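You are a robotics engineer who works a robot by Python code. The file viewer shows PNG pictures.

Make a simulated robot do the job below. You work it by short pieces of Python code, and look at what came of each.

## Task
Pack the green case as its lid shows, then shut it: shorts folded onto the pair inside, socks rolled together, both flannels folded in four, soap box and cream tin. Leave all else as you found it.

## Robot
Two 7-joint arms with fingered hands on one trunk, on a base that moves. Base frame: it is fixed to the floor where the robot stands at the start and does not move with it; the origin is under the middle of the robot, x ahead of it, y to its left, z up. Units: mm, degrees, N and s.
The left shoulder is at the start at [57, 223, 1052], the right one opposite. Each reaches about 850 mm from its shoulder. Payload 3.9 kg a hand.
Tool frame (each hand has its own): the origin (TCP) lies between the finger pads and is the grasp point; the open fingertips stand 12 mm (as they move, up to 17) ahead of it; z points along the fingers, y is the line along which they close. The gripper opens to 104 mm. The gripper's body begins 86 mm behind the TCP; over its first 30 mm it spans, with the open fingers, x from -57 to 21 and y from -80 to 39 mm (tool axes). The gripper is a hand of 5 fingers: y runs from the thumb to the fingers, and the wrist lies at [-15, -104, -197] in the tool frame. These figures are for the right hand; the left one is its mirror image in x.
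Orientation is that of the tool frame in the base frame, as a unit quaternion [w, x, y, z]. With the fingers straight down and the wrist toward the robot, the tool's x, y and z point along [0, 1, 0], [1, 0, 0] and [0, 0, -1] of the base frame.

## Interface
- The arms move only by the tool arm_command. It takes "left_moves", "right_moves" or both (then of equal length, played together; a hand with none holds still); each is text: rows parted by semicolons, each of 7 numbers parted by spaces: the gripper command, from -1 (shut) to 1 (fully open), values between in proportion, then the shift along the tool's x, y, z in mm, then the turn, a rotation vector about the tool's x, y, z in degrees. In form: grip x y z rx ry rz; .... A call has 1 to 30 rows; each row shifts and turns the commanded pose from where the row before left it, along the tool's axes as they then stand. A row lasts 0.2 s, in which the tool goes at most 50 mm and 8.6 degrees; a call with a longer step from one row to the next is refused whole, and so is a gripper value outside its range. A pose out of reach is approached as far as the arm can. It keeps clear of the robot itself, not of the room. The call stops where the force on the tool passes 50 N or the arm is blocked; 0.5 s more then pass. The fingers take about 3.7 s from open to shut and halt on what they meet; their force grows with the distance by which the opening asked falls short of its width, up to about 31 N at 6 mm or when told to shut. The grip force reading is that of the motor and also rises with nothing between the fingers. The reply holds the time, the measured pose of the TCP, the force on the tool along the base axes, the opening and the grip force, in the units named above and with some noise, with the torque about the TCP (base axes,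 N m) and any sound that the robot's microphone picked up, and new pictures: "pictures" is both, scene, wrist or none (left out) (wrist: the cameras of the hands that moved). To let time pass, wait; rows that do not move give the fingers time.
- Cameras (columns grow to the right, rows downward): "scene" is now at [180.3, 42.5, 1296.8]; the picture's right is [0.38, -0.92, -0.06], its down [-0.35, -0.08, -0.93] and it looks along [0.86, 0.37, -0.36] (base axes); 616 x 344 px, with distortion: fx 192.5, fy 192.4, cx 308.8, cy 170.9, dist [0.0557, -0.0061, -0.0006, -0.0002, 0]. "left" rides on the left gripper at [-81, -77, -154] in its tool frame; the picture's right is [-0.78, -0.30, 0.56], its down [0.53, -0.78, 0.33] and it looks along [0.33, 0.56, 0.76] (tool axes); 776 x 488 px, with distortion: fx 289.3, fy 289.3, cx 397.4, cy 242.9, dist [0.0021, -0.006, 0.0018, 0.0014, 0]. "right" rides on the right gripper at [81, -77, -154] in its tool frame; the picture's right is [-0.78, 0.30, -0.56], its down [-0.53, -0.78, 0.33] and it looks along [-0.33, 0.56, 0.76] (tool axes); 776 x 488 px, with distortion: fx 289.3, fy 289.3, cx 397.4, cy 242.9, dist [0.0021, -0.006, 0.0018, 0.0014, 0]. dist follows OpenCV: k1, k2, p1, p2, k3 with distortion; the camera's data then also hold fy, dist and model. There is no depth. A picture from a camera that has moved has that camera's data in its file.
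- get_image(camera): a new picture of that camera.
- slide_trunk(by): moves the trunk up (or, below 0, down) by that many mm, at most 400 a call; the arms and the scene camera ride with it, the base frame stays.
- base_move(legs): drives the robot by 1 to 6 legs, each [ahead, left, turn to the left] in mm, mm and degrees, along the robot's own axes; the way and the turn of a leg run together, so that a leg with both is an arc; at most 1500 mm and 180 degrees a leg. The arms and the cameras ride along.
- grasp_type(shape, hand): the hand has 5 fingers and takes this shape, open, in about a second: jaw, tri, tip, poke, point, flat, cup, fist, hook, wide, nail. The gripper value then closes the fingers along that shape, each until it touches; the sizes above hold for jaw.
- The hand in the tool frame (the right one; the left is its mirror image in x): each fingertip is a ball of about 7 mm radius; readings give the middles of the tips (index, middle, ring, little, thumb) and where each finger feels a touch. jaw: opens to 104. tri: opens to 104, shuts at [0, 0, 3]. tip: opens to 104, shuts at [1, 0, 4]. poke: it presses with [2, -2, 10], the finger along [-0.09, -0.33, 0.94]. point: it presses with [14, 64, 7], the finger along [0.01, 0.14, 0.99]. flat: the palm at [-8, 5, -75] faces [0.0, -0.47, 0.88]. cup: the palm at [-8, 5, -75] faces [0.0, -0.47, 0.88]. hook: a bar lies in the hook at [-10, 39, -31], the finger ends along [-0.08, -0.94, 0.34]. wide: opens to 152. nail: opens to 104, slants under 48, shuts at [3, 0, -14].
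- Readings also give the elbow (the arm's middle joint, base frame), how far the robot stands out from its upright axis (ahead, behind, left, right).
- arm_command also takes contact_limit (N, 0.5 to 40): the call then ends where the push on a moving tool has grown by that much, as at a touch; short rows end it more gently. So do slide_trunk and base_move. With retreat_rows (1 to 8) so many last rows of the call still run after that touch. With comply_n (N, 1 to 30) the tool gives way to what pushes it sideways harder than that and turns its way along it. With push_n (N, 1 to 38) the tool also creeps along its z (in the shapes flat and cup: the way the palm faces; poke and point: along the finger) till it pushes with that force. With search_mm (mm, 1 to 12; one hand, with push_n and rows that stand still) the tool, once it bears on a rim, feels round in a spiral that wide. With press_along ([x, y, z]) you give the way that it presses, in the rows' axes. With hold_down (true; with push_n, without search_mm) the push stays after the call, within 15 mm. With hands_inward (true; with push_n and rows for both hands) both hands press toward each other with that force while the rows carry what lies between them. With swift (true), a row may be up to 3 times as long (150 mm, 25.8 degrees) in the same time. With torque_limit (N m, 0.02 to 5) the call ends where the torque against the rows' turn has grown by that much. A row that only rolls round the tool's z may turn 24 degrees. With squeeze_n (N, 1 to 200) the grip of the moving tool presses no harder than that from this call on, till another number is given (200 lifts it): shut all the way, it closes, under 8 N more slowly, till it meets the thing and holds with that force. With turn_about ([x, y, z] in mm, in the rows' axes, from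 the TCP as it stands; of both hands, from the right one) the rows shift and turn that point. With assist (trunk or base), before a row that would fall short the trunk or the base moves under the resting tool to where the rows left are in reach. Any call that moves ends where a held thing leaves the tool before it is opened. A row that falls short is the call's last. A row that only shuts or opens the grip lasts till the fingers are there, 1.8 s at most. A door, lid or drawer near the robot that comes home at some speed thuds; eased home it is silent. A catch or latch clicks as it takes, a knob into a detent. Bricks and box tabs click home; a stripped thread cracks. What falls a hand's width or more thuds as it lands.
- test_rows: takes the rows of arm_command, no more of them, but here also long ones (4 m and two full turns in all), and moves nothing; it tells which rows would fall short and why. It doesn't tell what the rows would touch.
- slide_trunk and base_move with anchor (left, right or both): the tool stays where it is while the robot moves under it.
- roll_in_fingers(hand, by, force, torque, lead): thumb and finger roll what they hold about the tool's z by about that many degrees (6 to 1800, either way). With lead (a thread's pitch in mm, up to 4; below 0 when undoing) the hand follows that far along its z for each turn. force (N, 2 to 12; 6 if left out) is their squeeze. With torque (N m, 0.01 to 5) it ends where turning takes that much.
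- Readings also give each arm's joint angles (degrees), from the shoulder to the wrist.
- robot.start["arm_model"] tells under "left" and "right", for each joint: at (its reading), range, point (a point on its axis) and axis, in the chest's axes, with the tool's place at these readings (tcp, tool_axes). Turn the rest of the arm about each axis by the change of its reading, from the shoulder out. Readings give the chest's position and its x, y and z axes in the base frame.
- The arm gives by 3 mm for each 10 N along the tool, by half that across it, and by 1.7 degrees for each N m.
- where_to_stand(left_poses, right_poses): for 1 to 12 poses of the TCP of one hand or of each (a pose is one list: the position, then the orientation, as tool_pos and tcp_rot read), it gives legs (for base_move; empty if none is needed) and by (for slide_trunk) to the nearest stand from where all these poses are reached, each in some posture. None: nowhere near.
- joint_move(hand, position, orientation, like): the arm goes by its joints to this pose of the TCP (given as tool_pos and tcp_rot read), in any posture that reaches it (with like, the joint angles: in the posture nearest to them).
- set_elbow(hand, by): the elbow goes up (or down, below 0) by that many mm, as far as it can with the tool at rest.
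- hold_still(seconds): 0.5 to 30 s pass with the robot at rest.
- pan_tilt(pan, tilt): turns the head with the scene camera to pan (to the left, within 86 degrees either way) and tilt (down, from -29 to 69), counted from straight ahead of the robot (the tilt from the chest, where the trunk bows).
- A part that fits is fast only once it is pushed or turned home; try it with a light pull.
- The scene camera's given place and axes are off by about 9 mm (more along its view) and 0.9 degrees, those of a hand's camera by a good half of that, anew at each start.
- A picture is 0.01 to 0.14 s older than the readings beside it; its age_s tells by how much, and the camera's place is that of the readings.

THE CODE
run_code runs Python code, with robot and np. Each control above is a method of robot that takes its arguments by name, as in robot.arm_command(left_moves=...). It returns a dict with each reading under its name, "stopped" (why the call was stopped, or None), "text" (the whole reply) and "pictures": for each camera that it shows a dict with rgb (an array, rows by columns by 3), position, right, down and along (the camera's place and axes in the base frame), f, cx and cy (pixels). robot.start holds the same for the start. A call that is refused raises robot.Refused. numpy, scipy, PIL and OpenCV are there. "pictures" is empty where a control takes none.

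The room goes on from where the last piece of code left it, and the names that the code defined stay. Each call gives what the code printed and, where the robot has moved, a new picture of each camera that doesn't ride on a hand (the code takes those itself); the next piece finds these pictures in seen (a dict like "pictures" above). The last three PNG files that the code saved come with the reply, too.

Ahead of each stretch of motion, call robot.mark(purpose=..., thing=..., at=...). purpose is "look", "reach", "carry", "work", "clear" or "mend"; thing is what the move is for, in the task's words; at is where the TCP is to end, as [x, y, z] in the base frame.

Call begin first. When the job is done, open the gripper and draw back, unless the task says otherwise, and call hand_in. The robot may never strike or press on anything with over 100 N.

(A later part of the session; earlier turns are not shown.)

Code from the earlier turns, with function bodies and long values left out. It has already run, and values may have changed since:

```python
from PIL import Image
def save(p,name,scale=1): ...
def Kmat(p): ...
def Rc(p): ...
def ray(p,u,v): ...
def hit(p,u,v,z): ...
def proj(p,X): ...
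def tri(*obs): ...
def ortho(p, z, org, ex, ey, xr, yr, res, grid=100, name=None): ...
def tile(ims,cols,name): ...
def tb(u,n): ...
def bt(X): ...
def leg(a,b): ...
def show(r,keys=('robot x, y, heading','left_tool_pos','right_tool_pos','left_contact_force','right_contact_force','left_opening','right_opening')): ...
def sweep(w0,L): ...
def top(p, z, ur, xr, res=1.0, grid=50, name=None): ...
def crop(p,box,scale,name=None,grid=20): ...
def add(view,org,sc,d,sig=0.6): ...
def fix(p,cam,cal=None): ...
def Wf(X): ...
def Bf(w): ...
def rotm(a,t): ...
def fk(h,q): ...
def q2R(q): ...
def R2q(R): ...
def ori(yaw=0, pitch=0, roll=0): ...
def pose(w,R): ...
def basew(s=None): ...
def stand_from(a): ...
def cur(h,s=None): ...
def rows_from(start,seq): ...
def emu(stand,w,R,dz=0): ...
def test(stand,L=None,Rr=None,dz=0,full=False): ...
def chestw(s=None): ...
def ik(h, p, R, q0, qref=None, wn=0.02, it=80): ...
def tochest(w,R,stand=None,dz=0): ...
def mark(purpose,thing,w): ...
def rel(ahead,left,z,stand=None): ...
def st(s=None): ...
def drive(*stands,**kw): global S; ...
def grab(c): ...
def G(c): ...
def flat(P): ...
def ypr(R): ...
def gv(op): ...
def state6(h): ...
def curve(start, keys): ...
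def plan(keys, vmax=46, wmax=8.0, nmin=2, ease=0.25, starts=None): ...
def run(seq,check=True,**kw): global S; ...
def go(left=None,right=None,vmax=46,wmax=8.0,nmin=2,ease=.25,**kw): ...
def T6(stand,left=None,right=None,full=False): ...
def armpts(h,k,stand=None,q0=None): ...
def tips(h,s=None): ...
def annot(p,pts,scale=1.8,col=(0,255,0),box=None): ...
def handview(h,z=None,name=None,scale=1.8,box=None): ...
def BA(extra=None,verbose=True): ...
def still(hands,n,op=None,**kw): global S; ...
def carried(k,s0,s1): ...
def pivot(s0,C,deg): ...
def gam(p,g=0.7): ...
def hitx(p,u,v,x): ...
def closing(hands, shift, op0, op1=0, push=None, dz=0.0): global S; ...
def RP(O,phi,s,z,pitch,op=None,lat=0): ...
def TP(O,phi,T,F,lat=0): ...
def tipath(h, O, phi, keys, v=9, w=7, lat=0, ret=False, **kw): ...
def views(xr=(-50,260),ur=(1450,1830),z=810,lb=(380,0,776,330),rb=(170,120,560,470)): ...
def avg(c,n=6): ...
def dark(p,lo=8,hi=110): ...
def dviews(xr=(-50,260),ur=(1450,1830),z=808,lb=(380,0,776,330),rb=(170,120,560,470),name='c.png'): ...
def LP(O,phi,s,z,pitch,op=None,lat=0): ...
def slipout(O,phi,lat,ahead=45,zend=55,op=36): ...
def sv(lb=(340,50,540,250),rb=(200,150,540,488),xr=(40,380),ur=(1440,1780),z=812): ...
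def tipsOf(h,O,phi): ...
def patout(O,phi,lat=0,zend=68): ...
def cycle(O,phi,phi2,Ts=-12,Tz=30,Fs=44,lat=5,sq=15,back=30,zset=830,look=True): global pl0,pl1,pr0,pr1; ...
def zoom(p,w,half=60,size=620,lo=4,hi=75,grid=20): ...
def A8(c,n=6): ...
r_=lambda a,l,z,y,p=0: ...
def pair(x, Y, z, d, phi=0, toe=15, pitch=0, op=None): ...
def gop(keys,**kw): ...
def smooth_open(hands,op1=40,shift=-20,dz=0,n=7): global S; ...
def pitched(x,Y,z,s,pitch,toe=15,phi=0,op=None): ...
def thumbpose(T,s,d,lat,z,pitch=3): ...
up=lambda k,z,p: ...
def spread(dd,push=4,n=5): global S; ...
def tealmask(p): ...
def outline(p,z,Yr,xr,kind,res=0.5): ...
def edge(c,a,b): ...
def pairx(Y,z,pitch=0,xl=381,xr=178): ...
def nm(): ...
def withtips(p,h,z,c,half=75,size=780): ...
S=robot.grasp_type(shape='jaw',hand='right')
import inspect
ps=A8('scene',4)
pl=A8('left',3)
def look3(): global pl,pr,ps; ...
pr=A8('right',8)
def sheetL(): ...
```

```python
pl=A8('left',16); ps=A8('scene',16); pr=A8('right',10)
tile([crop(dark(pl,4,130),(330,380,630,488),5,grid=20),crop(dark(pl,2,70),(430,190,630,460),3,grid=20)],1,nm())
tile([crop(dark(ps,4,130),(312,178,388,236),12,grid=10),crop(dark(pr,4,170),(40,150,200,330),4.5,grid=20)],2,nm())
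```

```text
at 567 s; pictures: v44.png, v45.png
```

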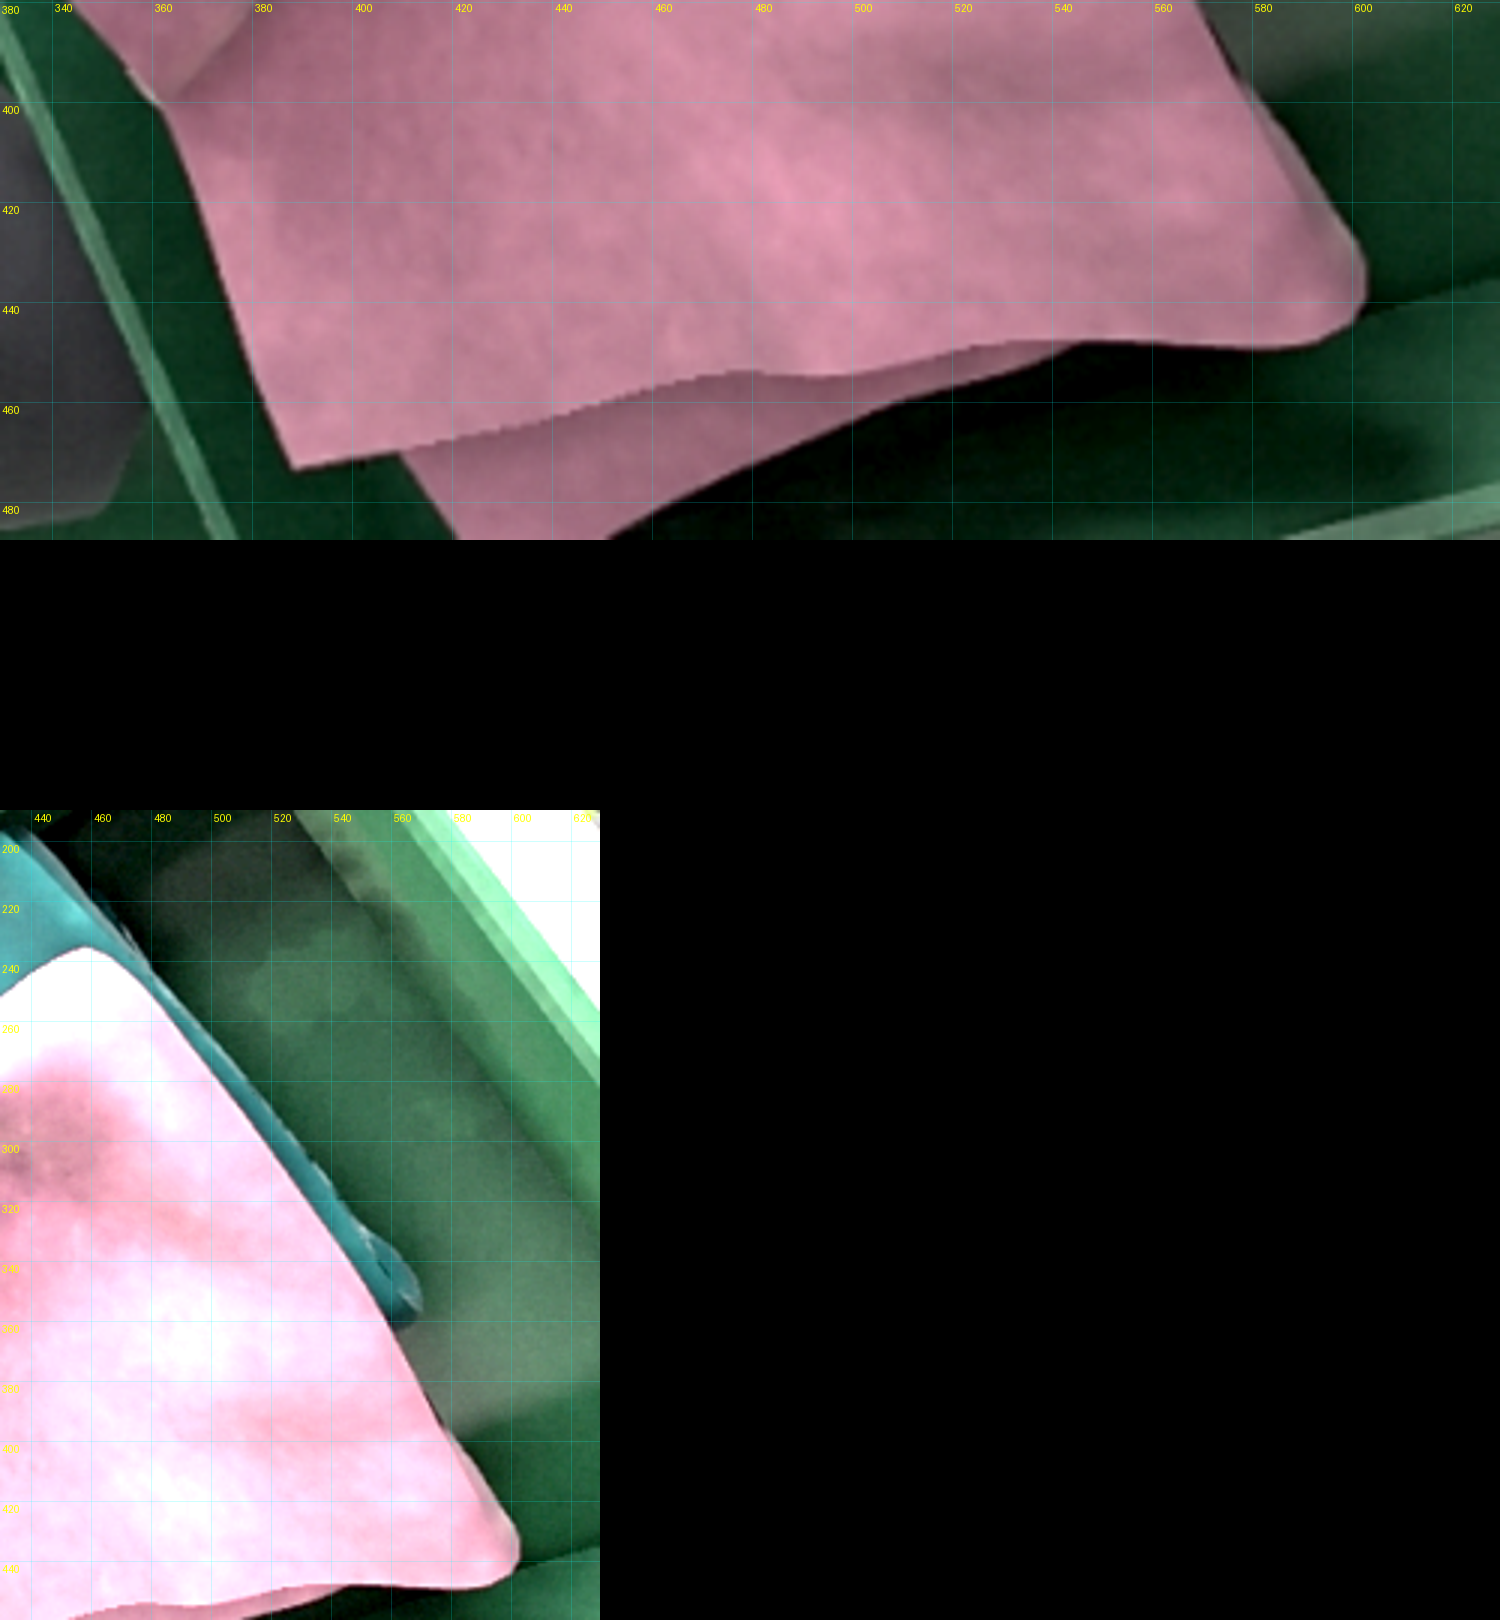

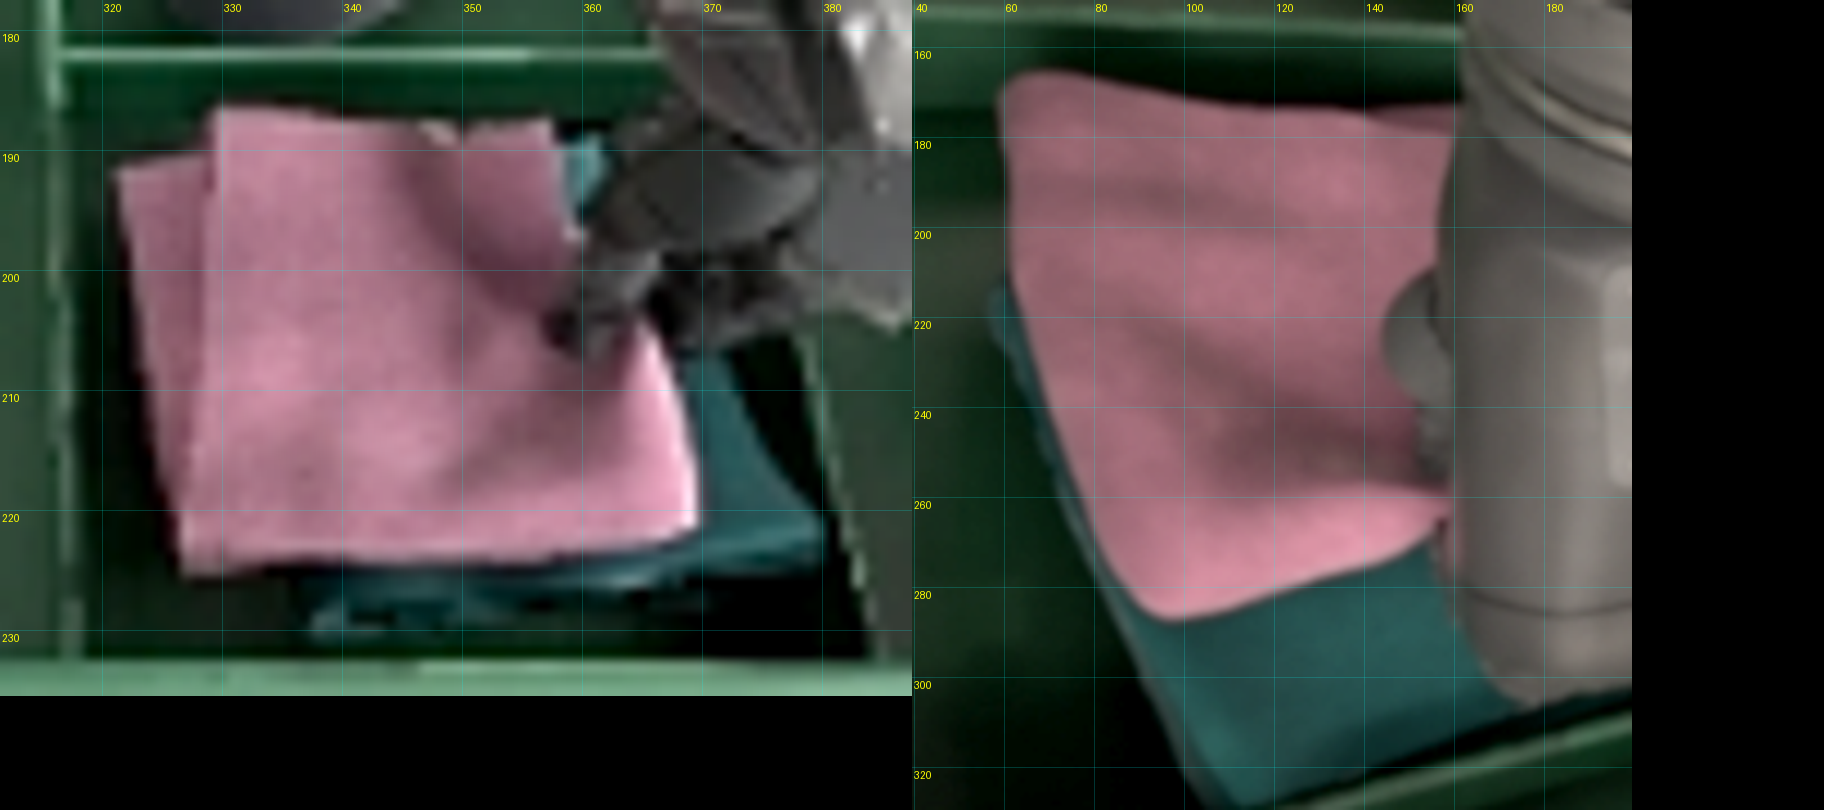

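```python
for n,o in dict(nearfree=((pl,598,441),(pr,64,167),(ps,326.7,224.5)),far1=((pl,388,473),(ps,329.3,186.3)),foldnear=((pl,458,236),(pr,94,287),(ps,369,221)),tealcorner=((pl,428,197),(pr,111,331),(ps,379.5,222)),tealfold=((pl,568,357),(pr,58,215),(ps,338,229.5))).items():
    X,e=tri(*o); print(n,Wf(X).round(),e.round(1))
print(Wf(hit(ps,321.5,191.7,820)).round() )
```

```text
nearfree [ 66. 328. 846.] [0.9 2.7 3.4]
far1 [195. 310. 849.] [0. 0.]
foldnear [ 72. 200. 848.] [0.5 0.3 0.8]
tealcorner [ 77. 162. 830.] [0.9 0.8 0.7]
tealfold [ 58. 292. 821.] [2.5 1.4 1.5]
[192. 335. 820.]
at 567 s; pictures: none, as the robot has not moved
```

```python
K=[[126,192,882,-90,-22,0],[126,178,912,-88,-18,0]]
print(T6(None,K,None,True))
mark('clear','pink flannel',[126,178,912])
smooth_open(['left'],26,-3,-2,5); st()
ok=go(left=K,vmax=18,wmax=6); st(); print(tips('left').round())
look3(); sheetL()
```

```text
every row is in reach
t 569.0 stopped: None base [-235.9  380.5   -0.1] chest [-256.4  375.3 1190.9] trunk [-306.0, 85.0]
  left [125.7 211.6 861.8] ypr [-90.2 -22.    0. ] F [ 0.2 -0.8 -0.1] open 26.7 gf 0.1 q [74, -8, -89, 76, 74, -74, -6] elb [  90.  536. 1096.]
  right [ 190.2   69.8 1055. ] ypr [42.2 10.1 -0.3] F [-0.1 -0.4  0.2] open 26.7 gf 0.1 q [61, 84, -49, 116, 101, -55, -13] elb [-167. -169. 1176.]
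  + left joints allow a turn about the tool's z of : [40.0, -80.0]
  + stops so far : 1
t 570.5 stopped: None base [-235.9  380.5   -0.1] chest [-256.5  375.2 1191.8] trunk [-306.0, 85.0]
  left [126.1 178.7 912.3] ypr [-87.9 -17.8  -0.3] F [ 0.5 -0.6 -0.5] open 26.7 gf 0.0 q [79, -11, -86, 75, 78, -73, -3] elb [  93.  520. 1124.]
  right [ 190.1   69.9 1054.7] ypr [42.2 10.1 -0.3] F [ 0.3 -0.3  0.1] open 26.7 gf 0.1 q [61, 84, -49, 116, 101, -54, -13] elb [-167. -169. 1176.]
  + left joints allow a turn about the tool's z of : [40.0, -70.0]
  + stops so far : 1
[[121. 161. 902.]
 [137. 161. 902.]
 [154. 161. 906.]
 [169. 156. 917.]
 [126. 200. 916.]]
at 570 s; pictures: scene, v46.png
```

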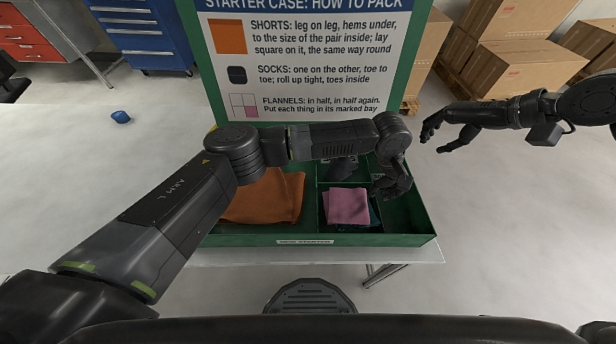

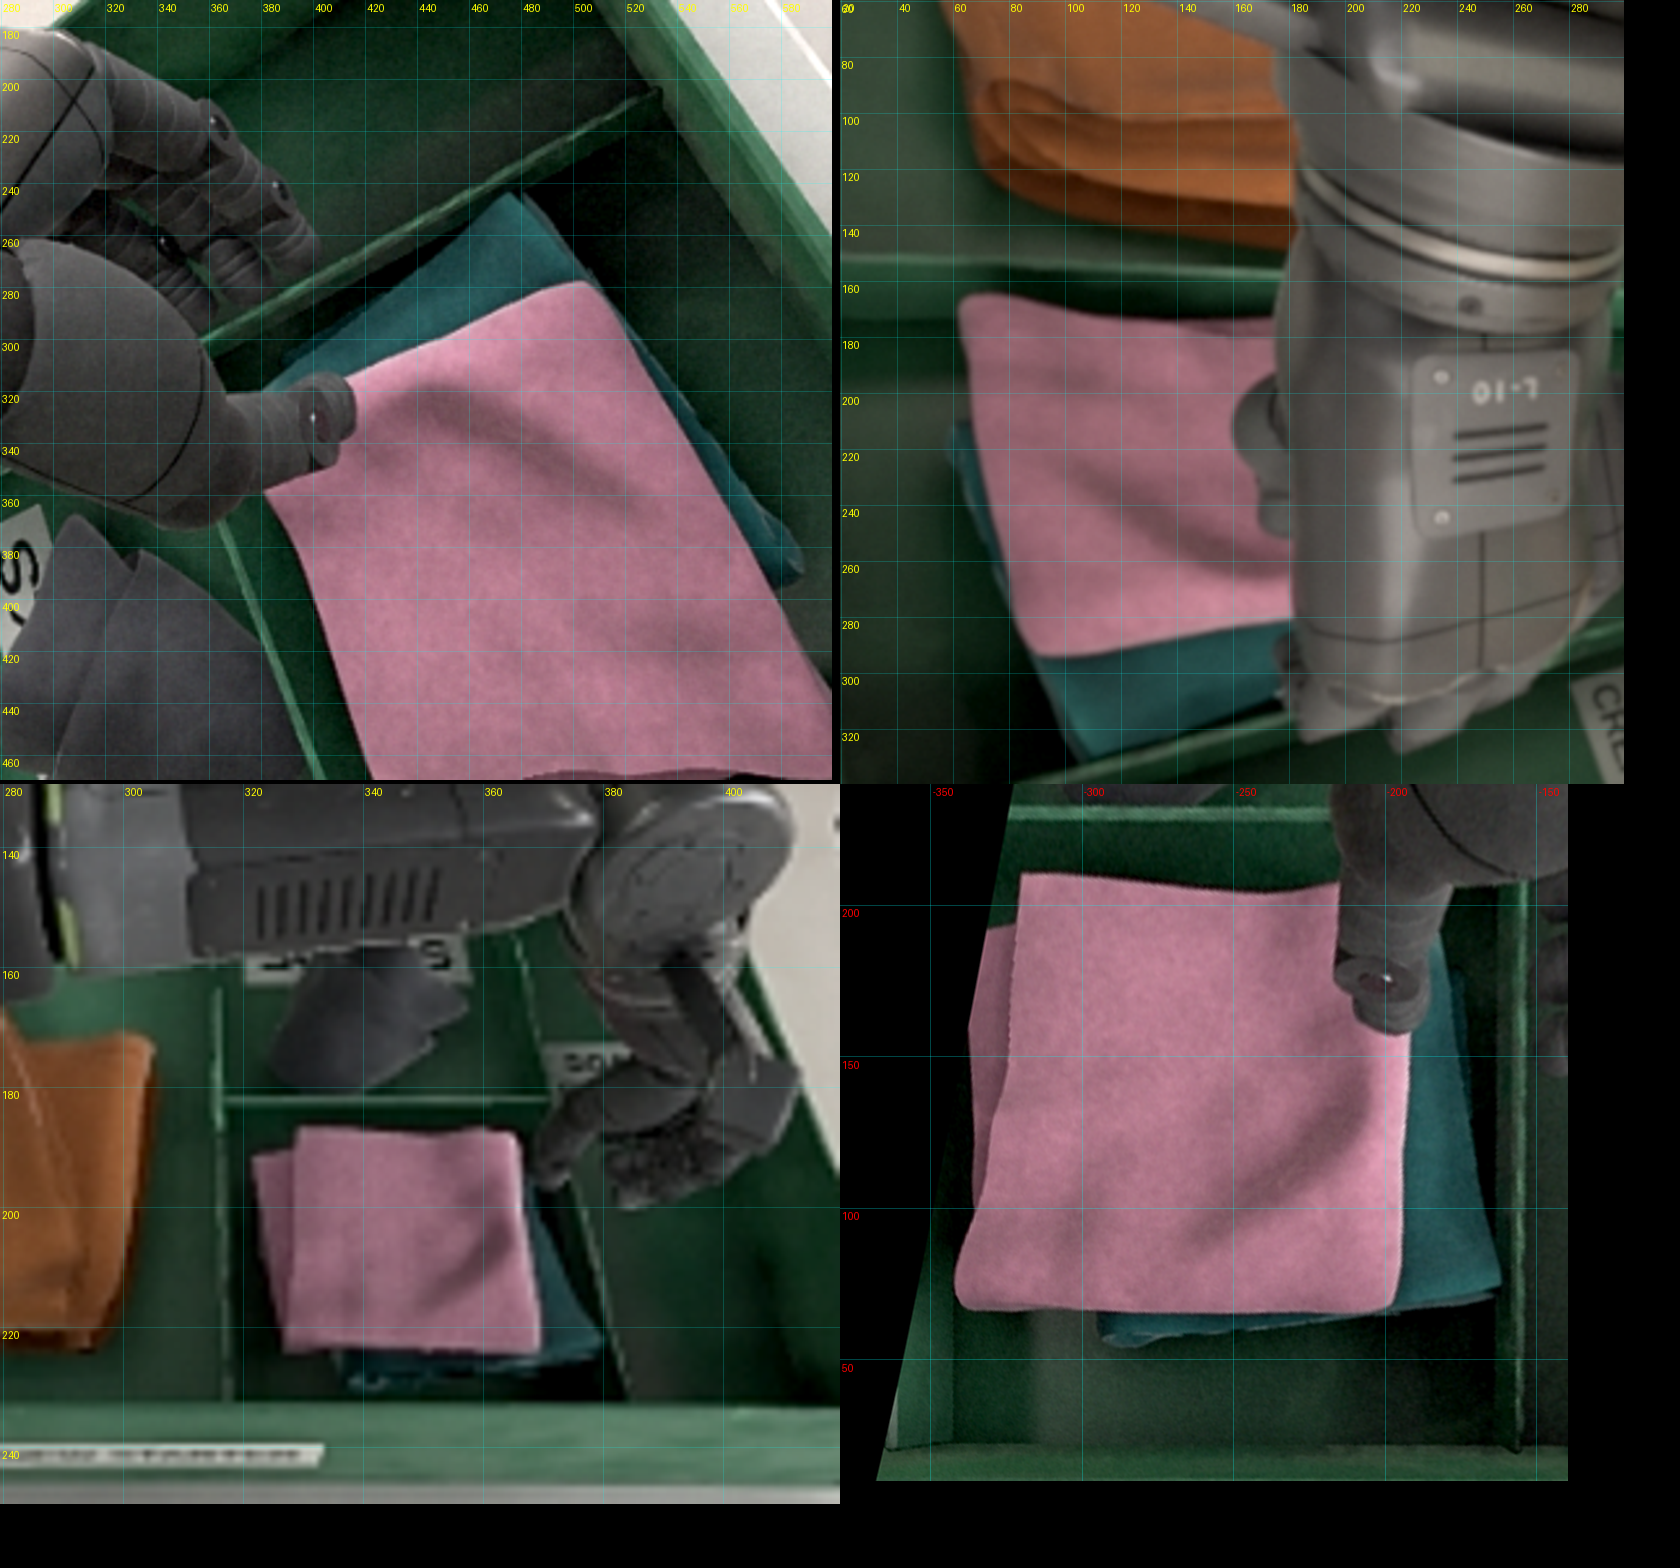

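```python
K=[[130,270,985,-85,-6,0],[135,470,1000,-80,4,0],[140,620,975,-72,12,0]]
print(T6(None,K,None,True))
mark('clear','pink flannel',[140,620,975])
ok=go(left=K,vmax=44,wmax=7); st()
pl=A8('left',12); ps=A8('scene',6); pr=A8('right',8)
tile([Image.fromarray(dark(pl,4,200)['rgb']),zoom(pl,[130,260,835],70,800,4,150),crop(dark(pr,4,170),(40,150,270,340),4,grid=20)],2,nm())
```

```text
every row is in reach
t 574.5 stopped: None base [-235.9  380.5   -0.1] chest [-257.4  378.3 1190.9] trunk [-306.0, 85.0]
  left [141.  619.  975.4] ypr [-72.2  11.9   0.2] F [0.7 0.2 0. ] open 26.7 gf 0.1 q [58, 79, -61, 116, 118, -52, -49] elb [-146.  920. 1154.]
  right [ 189.3   71.  1055.7] ypr [42.2 10.1 -0.3] F [ 0.3 -0.1  0.4] open 26.7 gf 0.1 q [61, 84, -49, 116, 101, -54, -13] elb [-168. -168. 1176.]
  + left joints allow a turn about the tool's z of : [160.0, -170.0]
  + stops so far : 1
at 575 s; pictures: scene, v47.png
```

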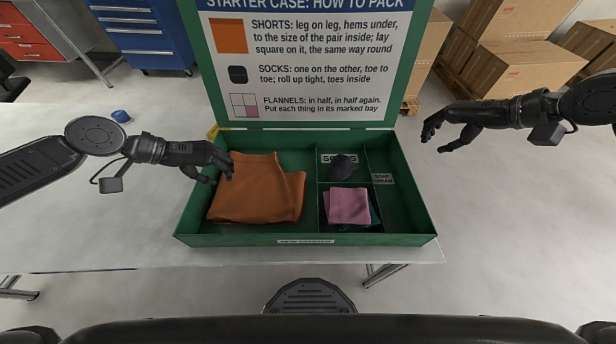

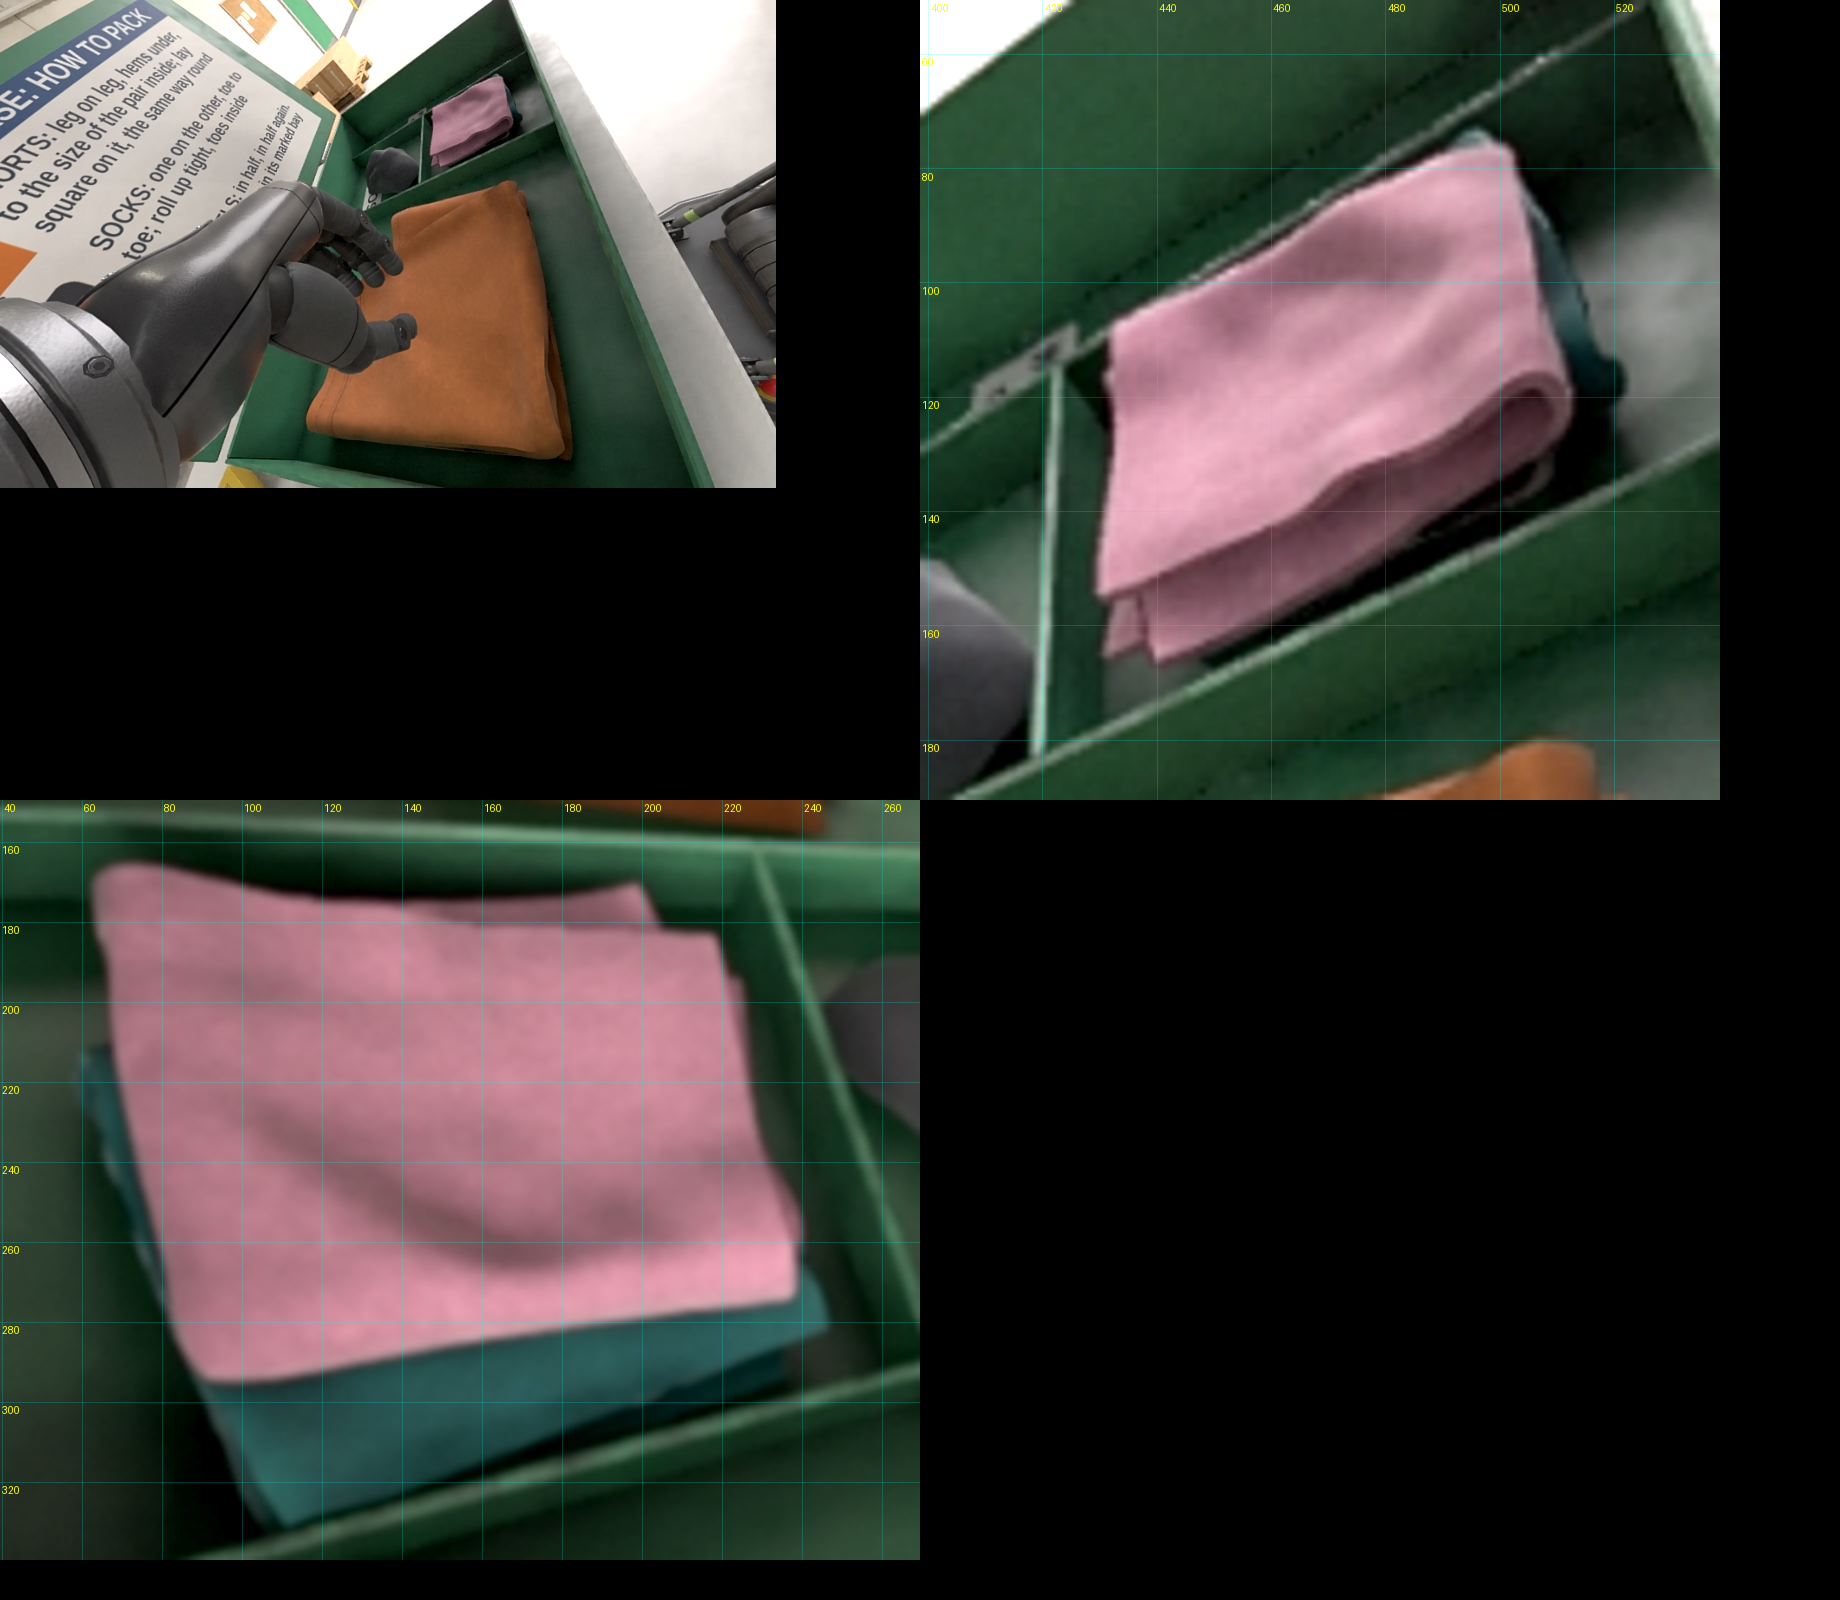

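```python
pl=A8('left',24)
q=avg('left',24); g=np.clip((q['rgb'].astype(float)-2)/110,0,1)**0.5*255; q2=dict(q); q2['rgb']=g.astype(np.uint8)
crop(q2,(420,100,530,180),15,nm(),10)
for n,o in dict(c1=((pl,429.5,154.5),(pr,218.5,183)),c2=((pl,440,166),(pr,199,170)),c3=((pl,430.5,165.5),(pr,225,194))).items():
    X,e=tri(*o); print(n,Wf(X).round(),e.round(1))
for z in (815,825,835): print(z,Wf(hit(pl,506,136,z)).round())
```

```text
c1 [197. 309. 848.] [0.4 0.4]
c2 [184. 336. 838.] [0.4 0.4]
c3 [209. 307. 826.] [0.2 0.2]
815 [ 84. 311. 815.]
825 [ 82. 324. 825.]
835 [ 80. 338. 835.]
at 575 s; pictures: v48.png
```

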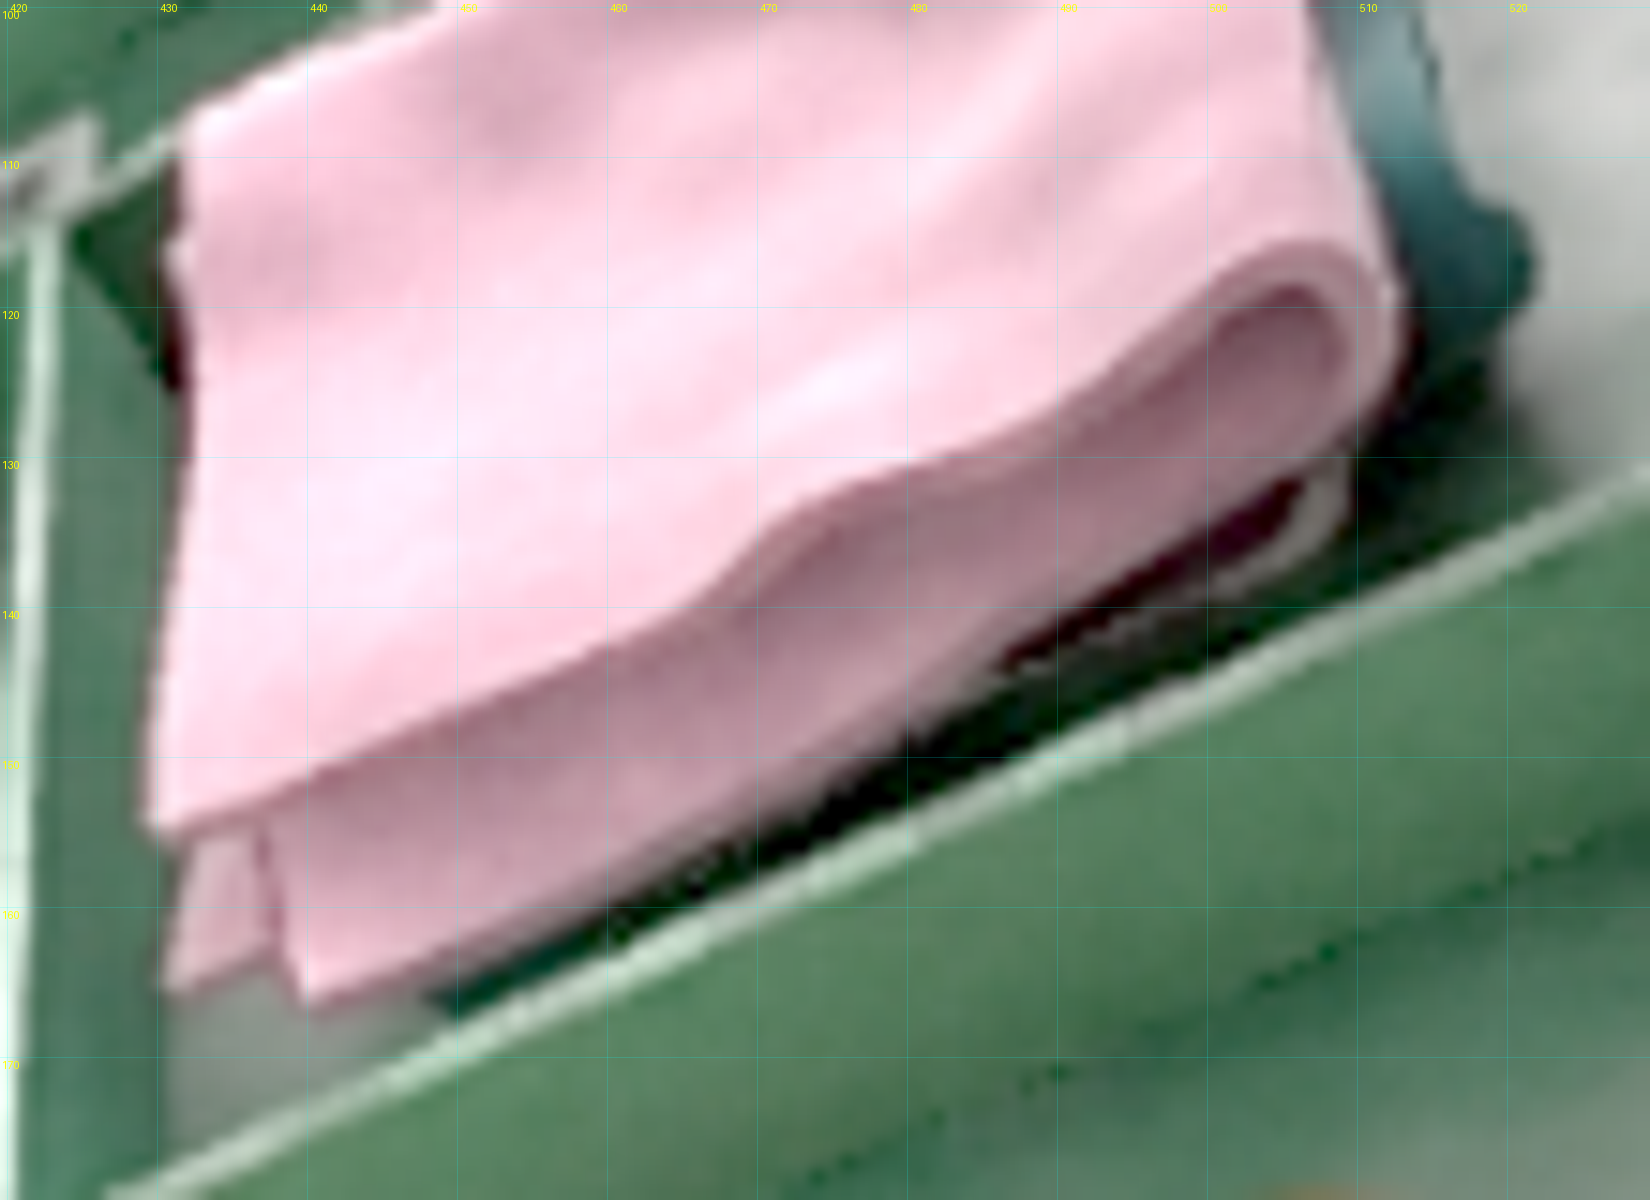

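```python
for stand in ([-150,1060,0],[-140,1080,0],[-135,1040,0]):
    print(stand)
    for h,k in (('left',[603,1243,824,-5,12,0]),('right',[510,795,822,-15,10,-18])):
        print(h,armpts(h,k,stand))
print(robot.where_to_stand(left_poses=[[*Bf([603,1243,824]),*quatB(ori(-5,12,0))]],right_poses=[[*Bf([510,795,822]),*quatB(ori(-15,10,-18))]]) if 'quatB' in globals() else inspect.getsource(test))
```

```text
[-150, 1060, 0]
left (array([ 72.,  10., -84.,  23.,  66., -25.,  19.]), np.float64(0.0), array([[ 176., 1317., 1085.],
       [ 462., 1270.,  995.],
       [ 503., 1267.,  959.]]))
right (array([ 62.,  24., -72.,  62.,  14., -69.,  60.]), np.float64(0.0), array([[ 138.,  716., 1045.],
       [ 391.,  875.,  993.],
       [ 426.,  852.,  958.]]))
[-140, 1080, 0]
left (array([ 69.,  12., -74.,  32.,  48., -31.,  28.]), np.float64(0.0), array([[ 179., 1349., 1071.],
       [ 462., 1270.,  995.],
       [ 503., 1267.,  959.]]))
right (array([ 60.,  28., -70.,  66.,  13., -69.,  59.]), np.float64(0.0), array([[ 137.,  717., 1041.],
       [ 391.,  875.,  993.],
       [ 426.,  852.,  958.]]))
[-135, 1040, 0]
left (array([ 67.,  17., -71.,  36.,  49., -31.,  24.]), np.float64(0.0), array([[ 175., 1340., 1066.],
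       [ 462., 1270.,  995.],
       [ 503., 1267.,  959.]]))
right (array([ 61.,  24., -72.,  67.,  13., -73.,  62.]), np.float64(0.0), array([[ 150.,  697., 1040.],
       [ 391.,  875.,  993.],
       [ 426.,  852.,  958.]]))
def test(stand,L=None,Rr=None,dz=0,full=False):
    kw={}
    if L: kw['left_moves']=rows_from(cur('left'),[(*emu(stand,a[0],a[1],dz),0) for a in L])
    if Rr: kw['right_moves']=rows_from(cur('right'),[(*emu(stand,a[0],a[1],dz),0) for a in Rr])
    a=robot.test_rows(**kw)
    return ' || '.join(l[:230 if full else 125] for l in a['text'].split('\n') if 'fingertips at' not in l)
at 575 s; pictures: none, as the robot has not moved
```

```python
mark('reach','soap box and cream tin',[275,750,1055])
drive([-150,1060,0]); print(S['stopped']); st()
look3()
tile([Image.fromarray(dark(pl,4,230)['rgb']),Image.fromarray(dark(pr,4,230)['rgb']),zoom(ps,[510,785,820],35,700,10,220,10),zoom(ps,[603,1243,820],25,700,10,220,10)],2,nm())
```

```text
None
t 578.3 stopped: None base [-148.7 1066.1    0.3] chest [-172.2 1062.4 1190.9] trunk [-305.0, 86.0]
  left [ 225.6 1302.6  974.8] ypr [-72.2  12.    0.1] F [ 0.9  0.6 -0.4] open 26.7 gf 0.0 q [58, 79, -61, 116, 117, -52, -49] elb [ -61. 1601. 1154.]
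  right [ 274.8  754.7 1055.9] ypr [42.4  9.9 -0.3] F [0.  0.1 0.5] open 26.7 gf 0.1 q [61, 84, -49, 116, 102, -54, -14] elb [ -82.  513. 1176.]
  + stops so far : 1
at 578 s; pictures: scene, v49.png
```

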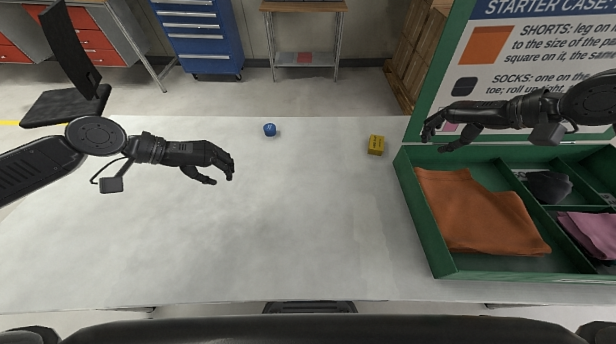

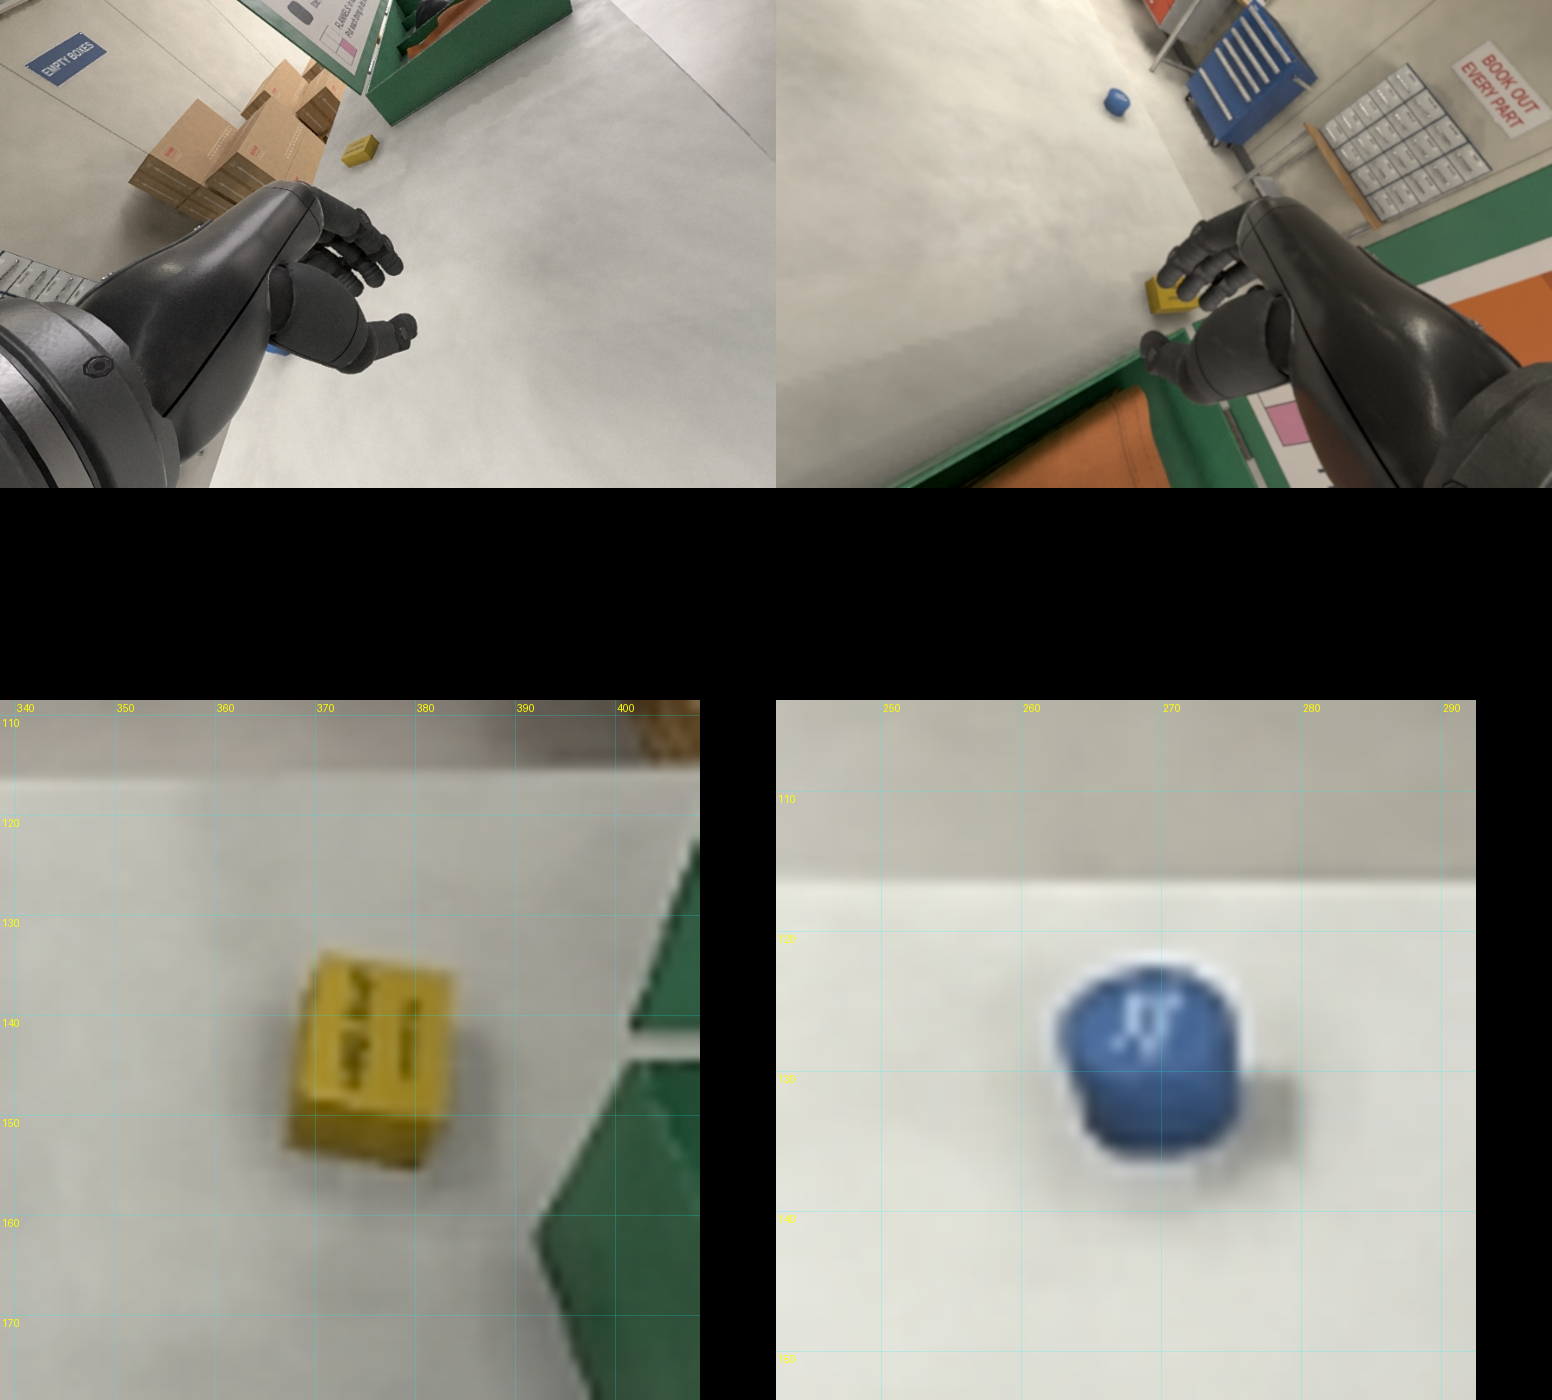

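```python
pl=A8('left',12); ps=A8('scene',12); pr=A8('right',12)
tile([crop(pl,(335,125,385,175),14,grid=5),crop(pr,(360,265,430,325),11,grid=10),crop(pr,(320,80,362,122),16,grid=5),top(ps,835,(700,860),(400,600),0.3,20)],2,nm())
```

```text
at 578 s; pictures: v50.png
```

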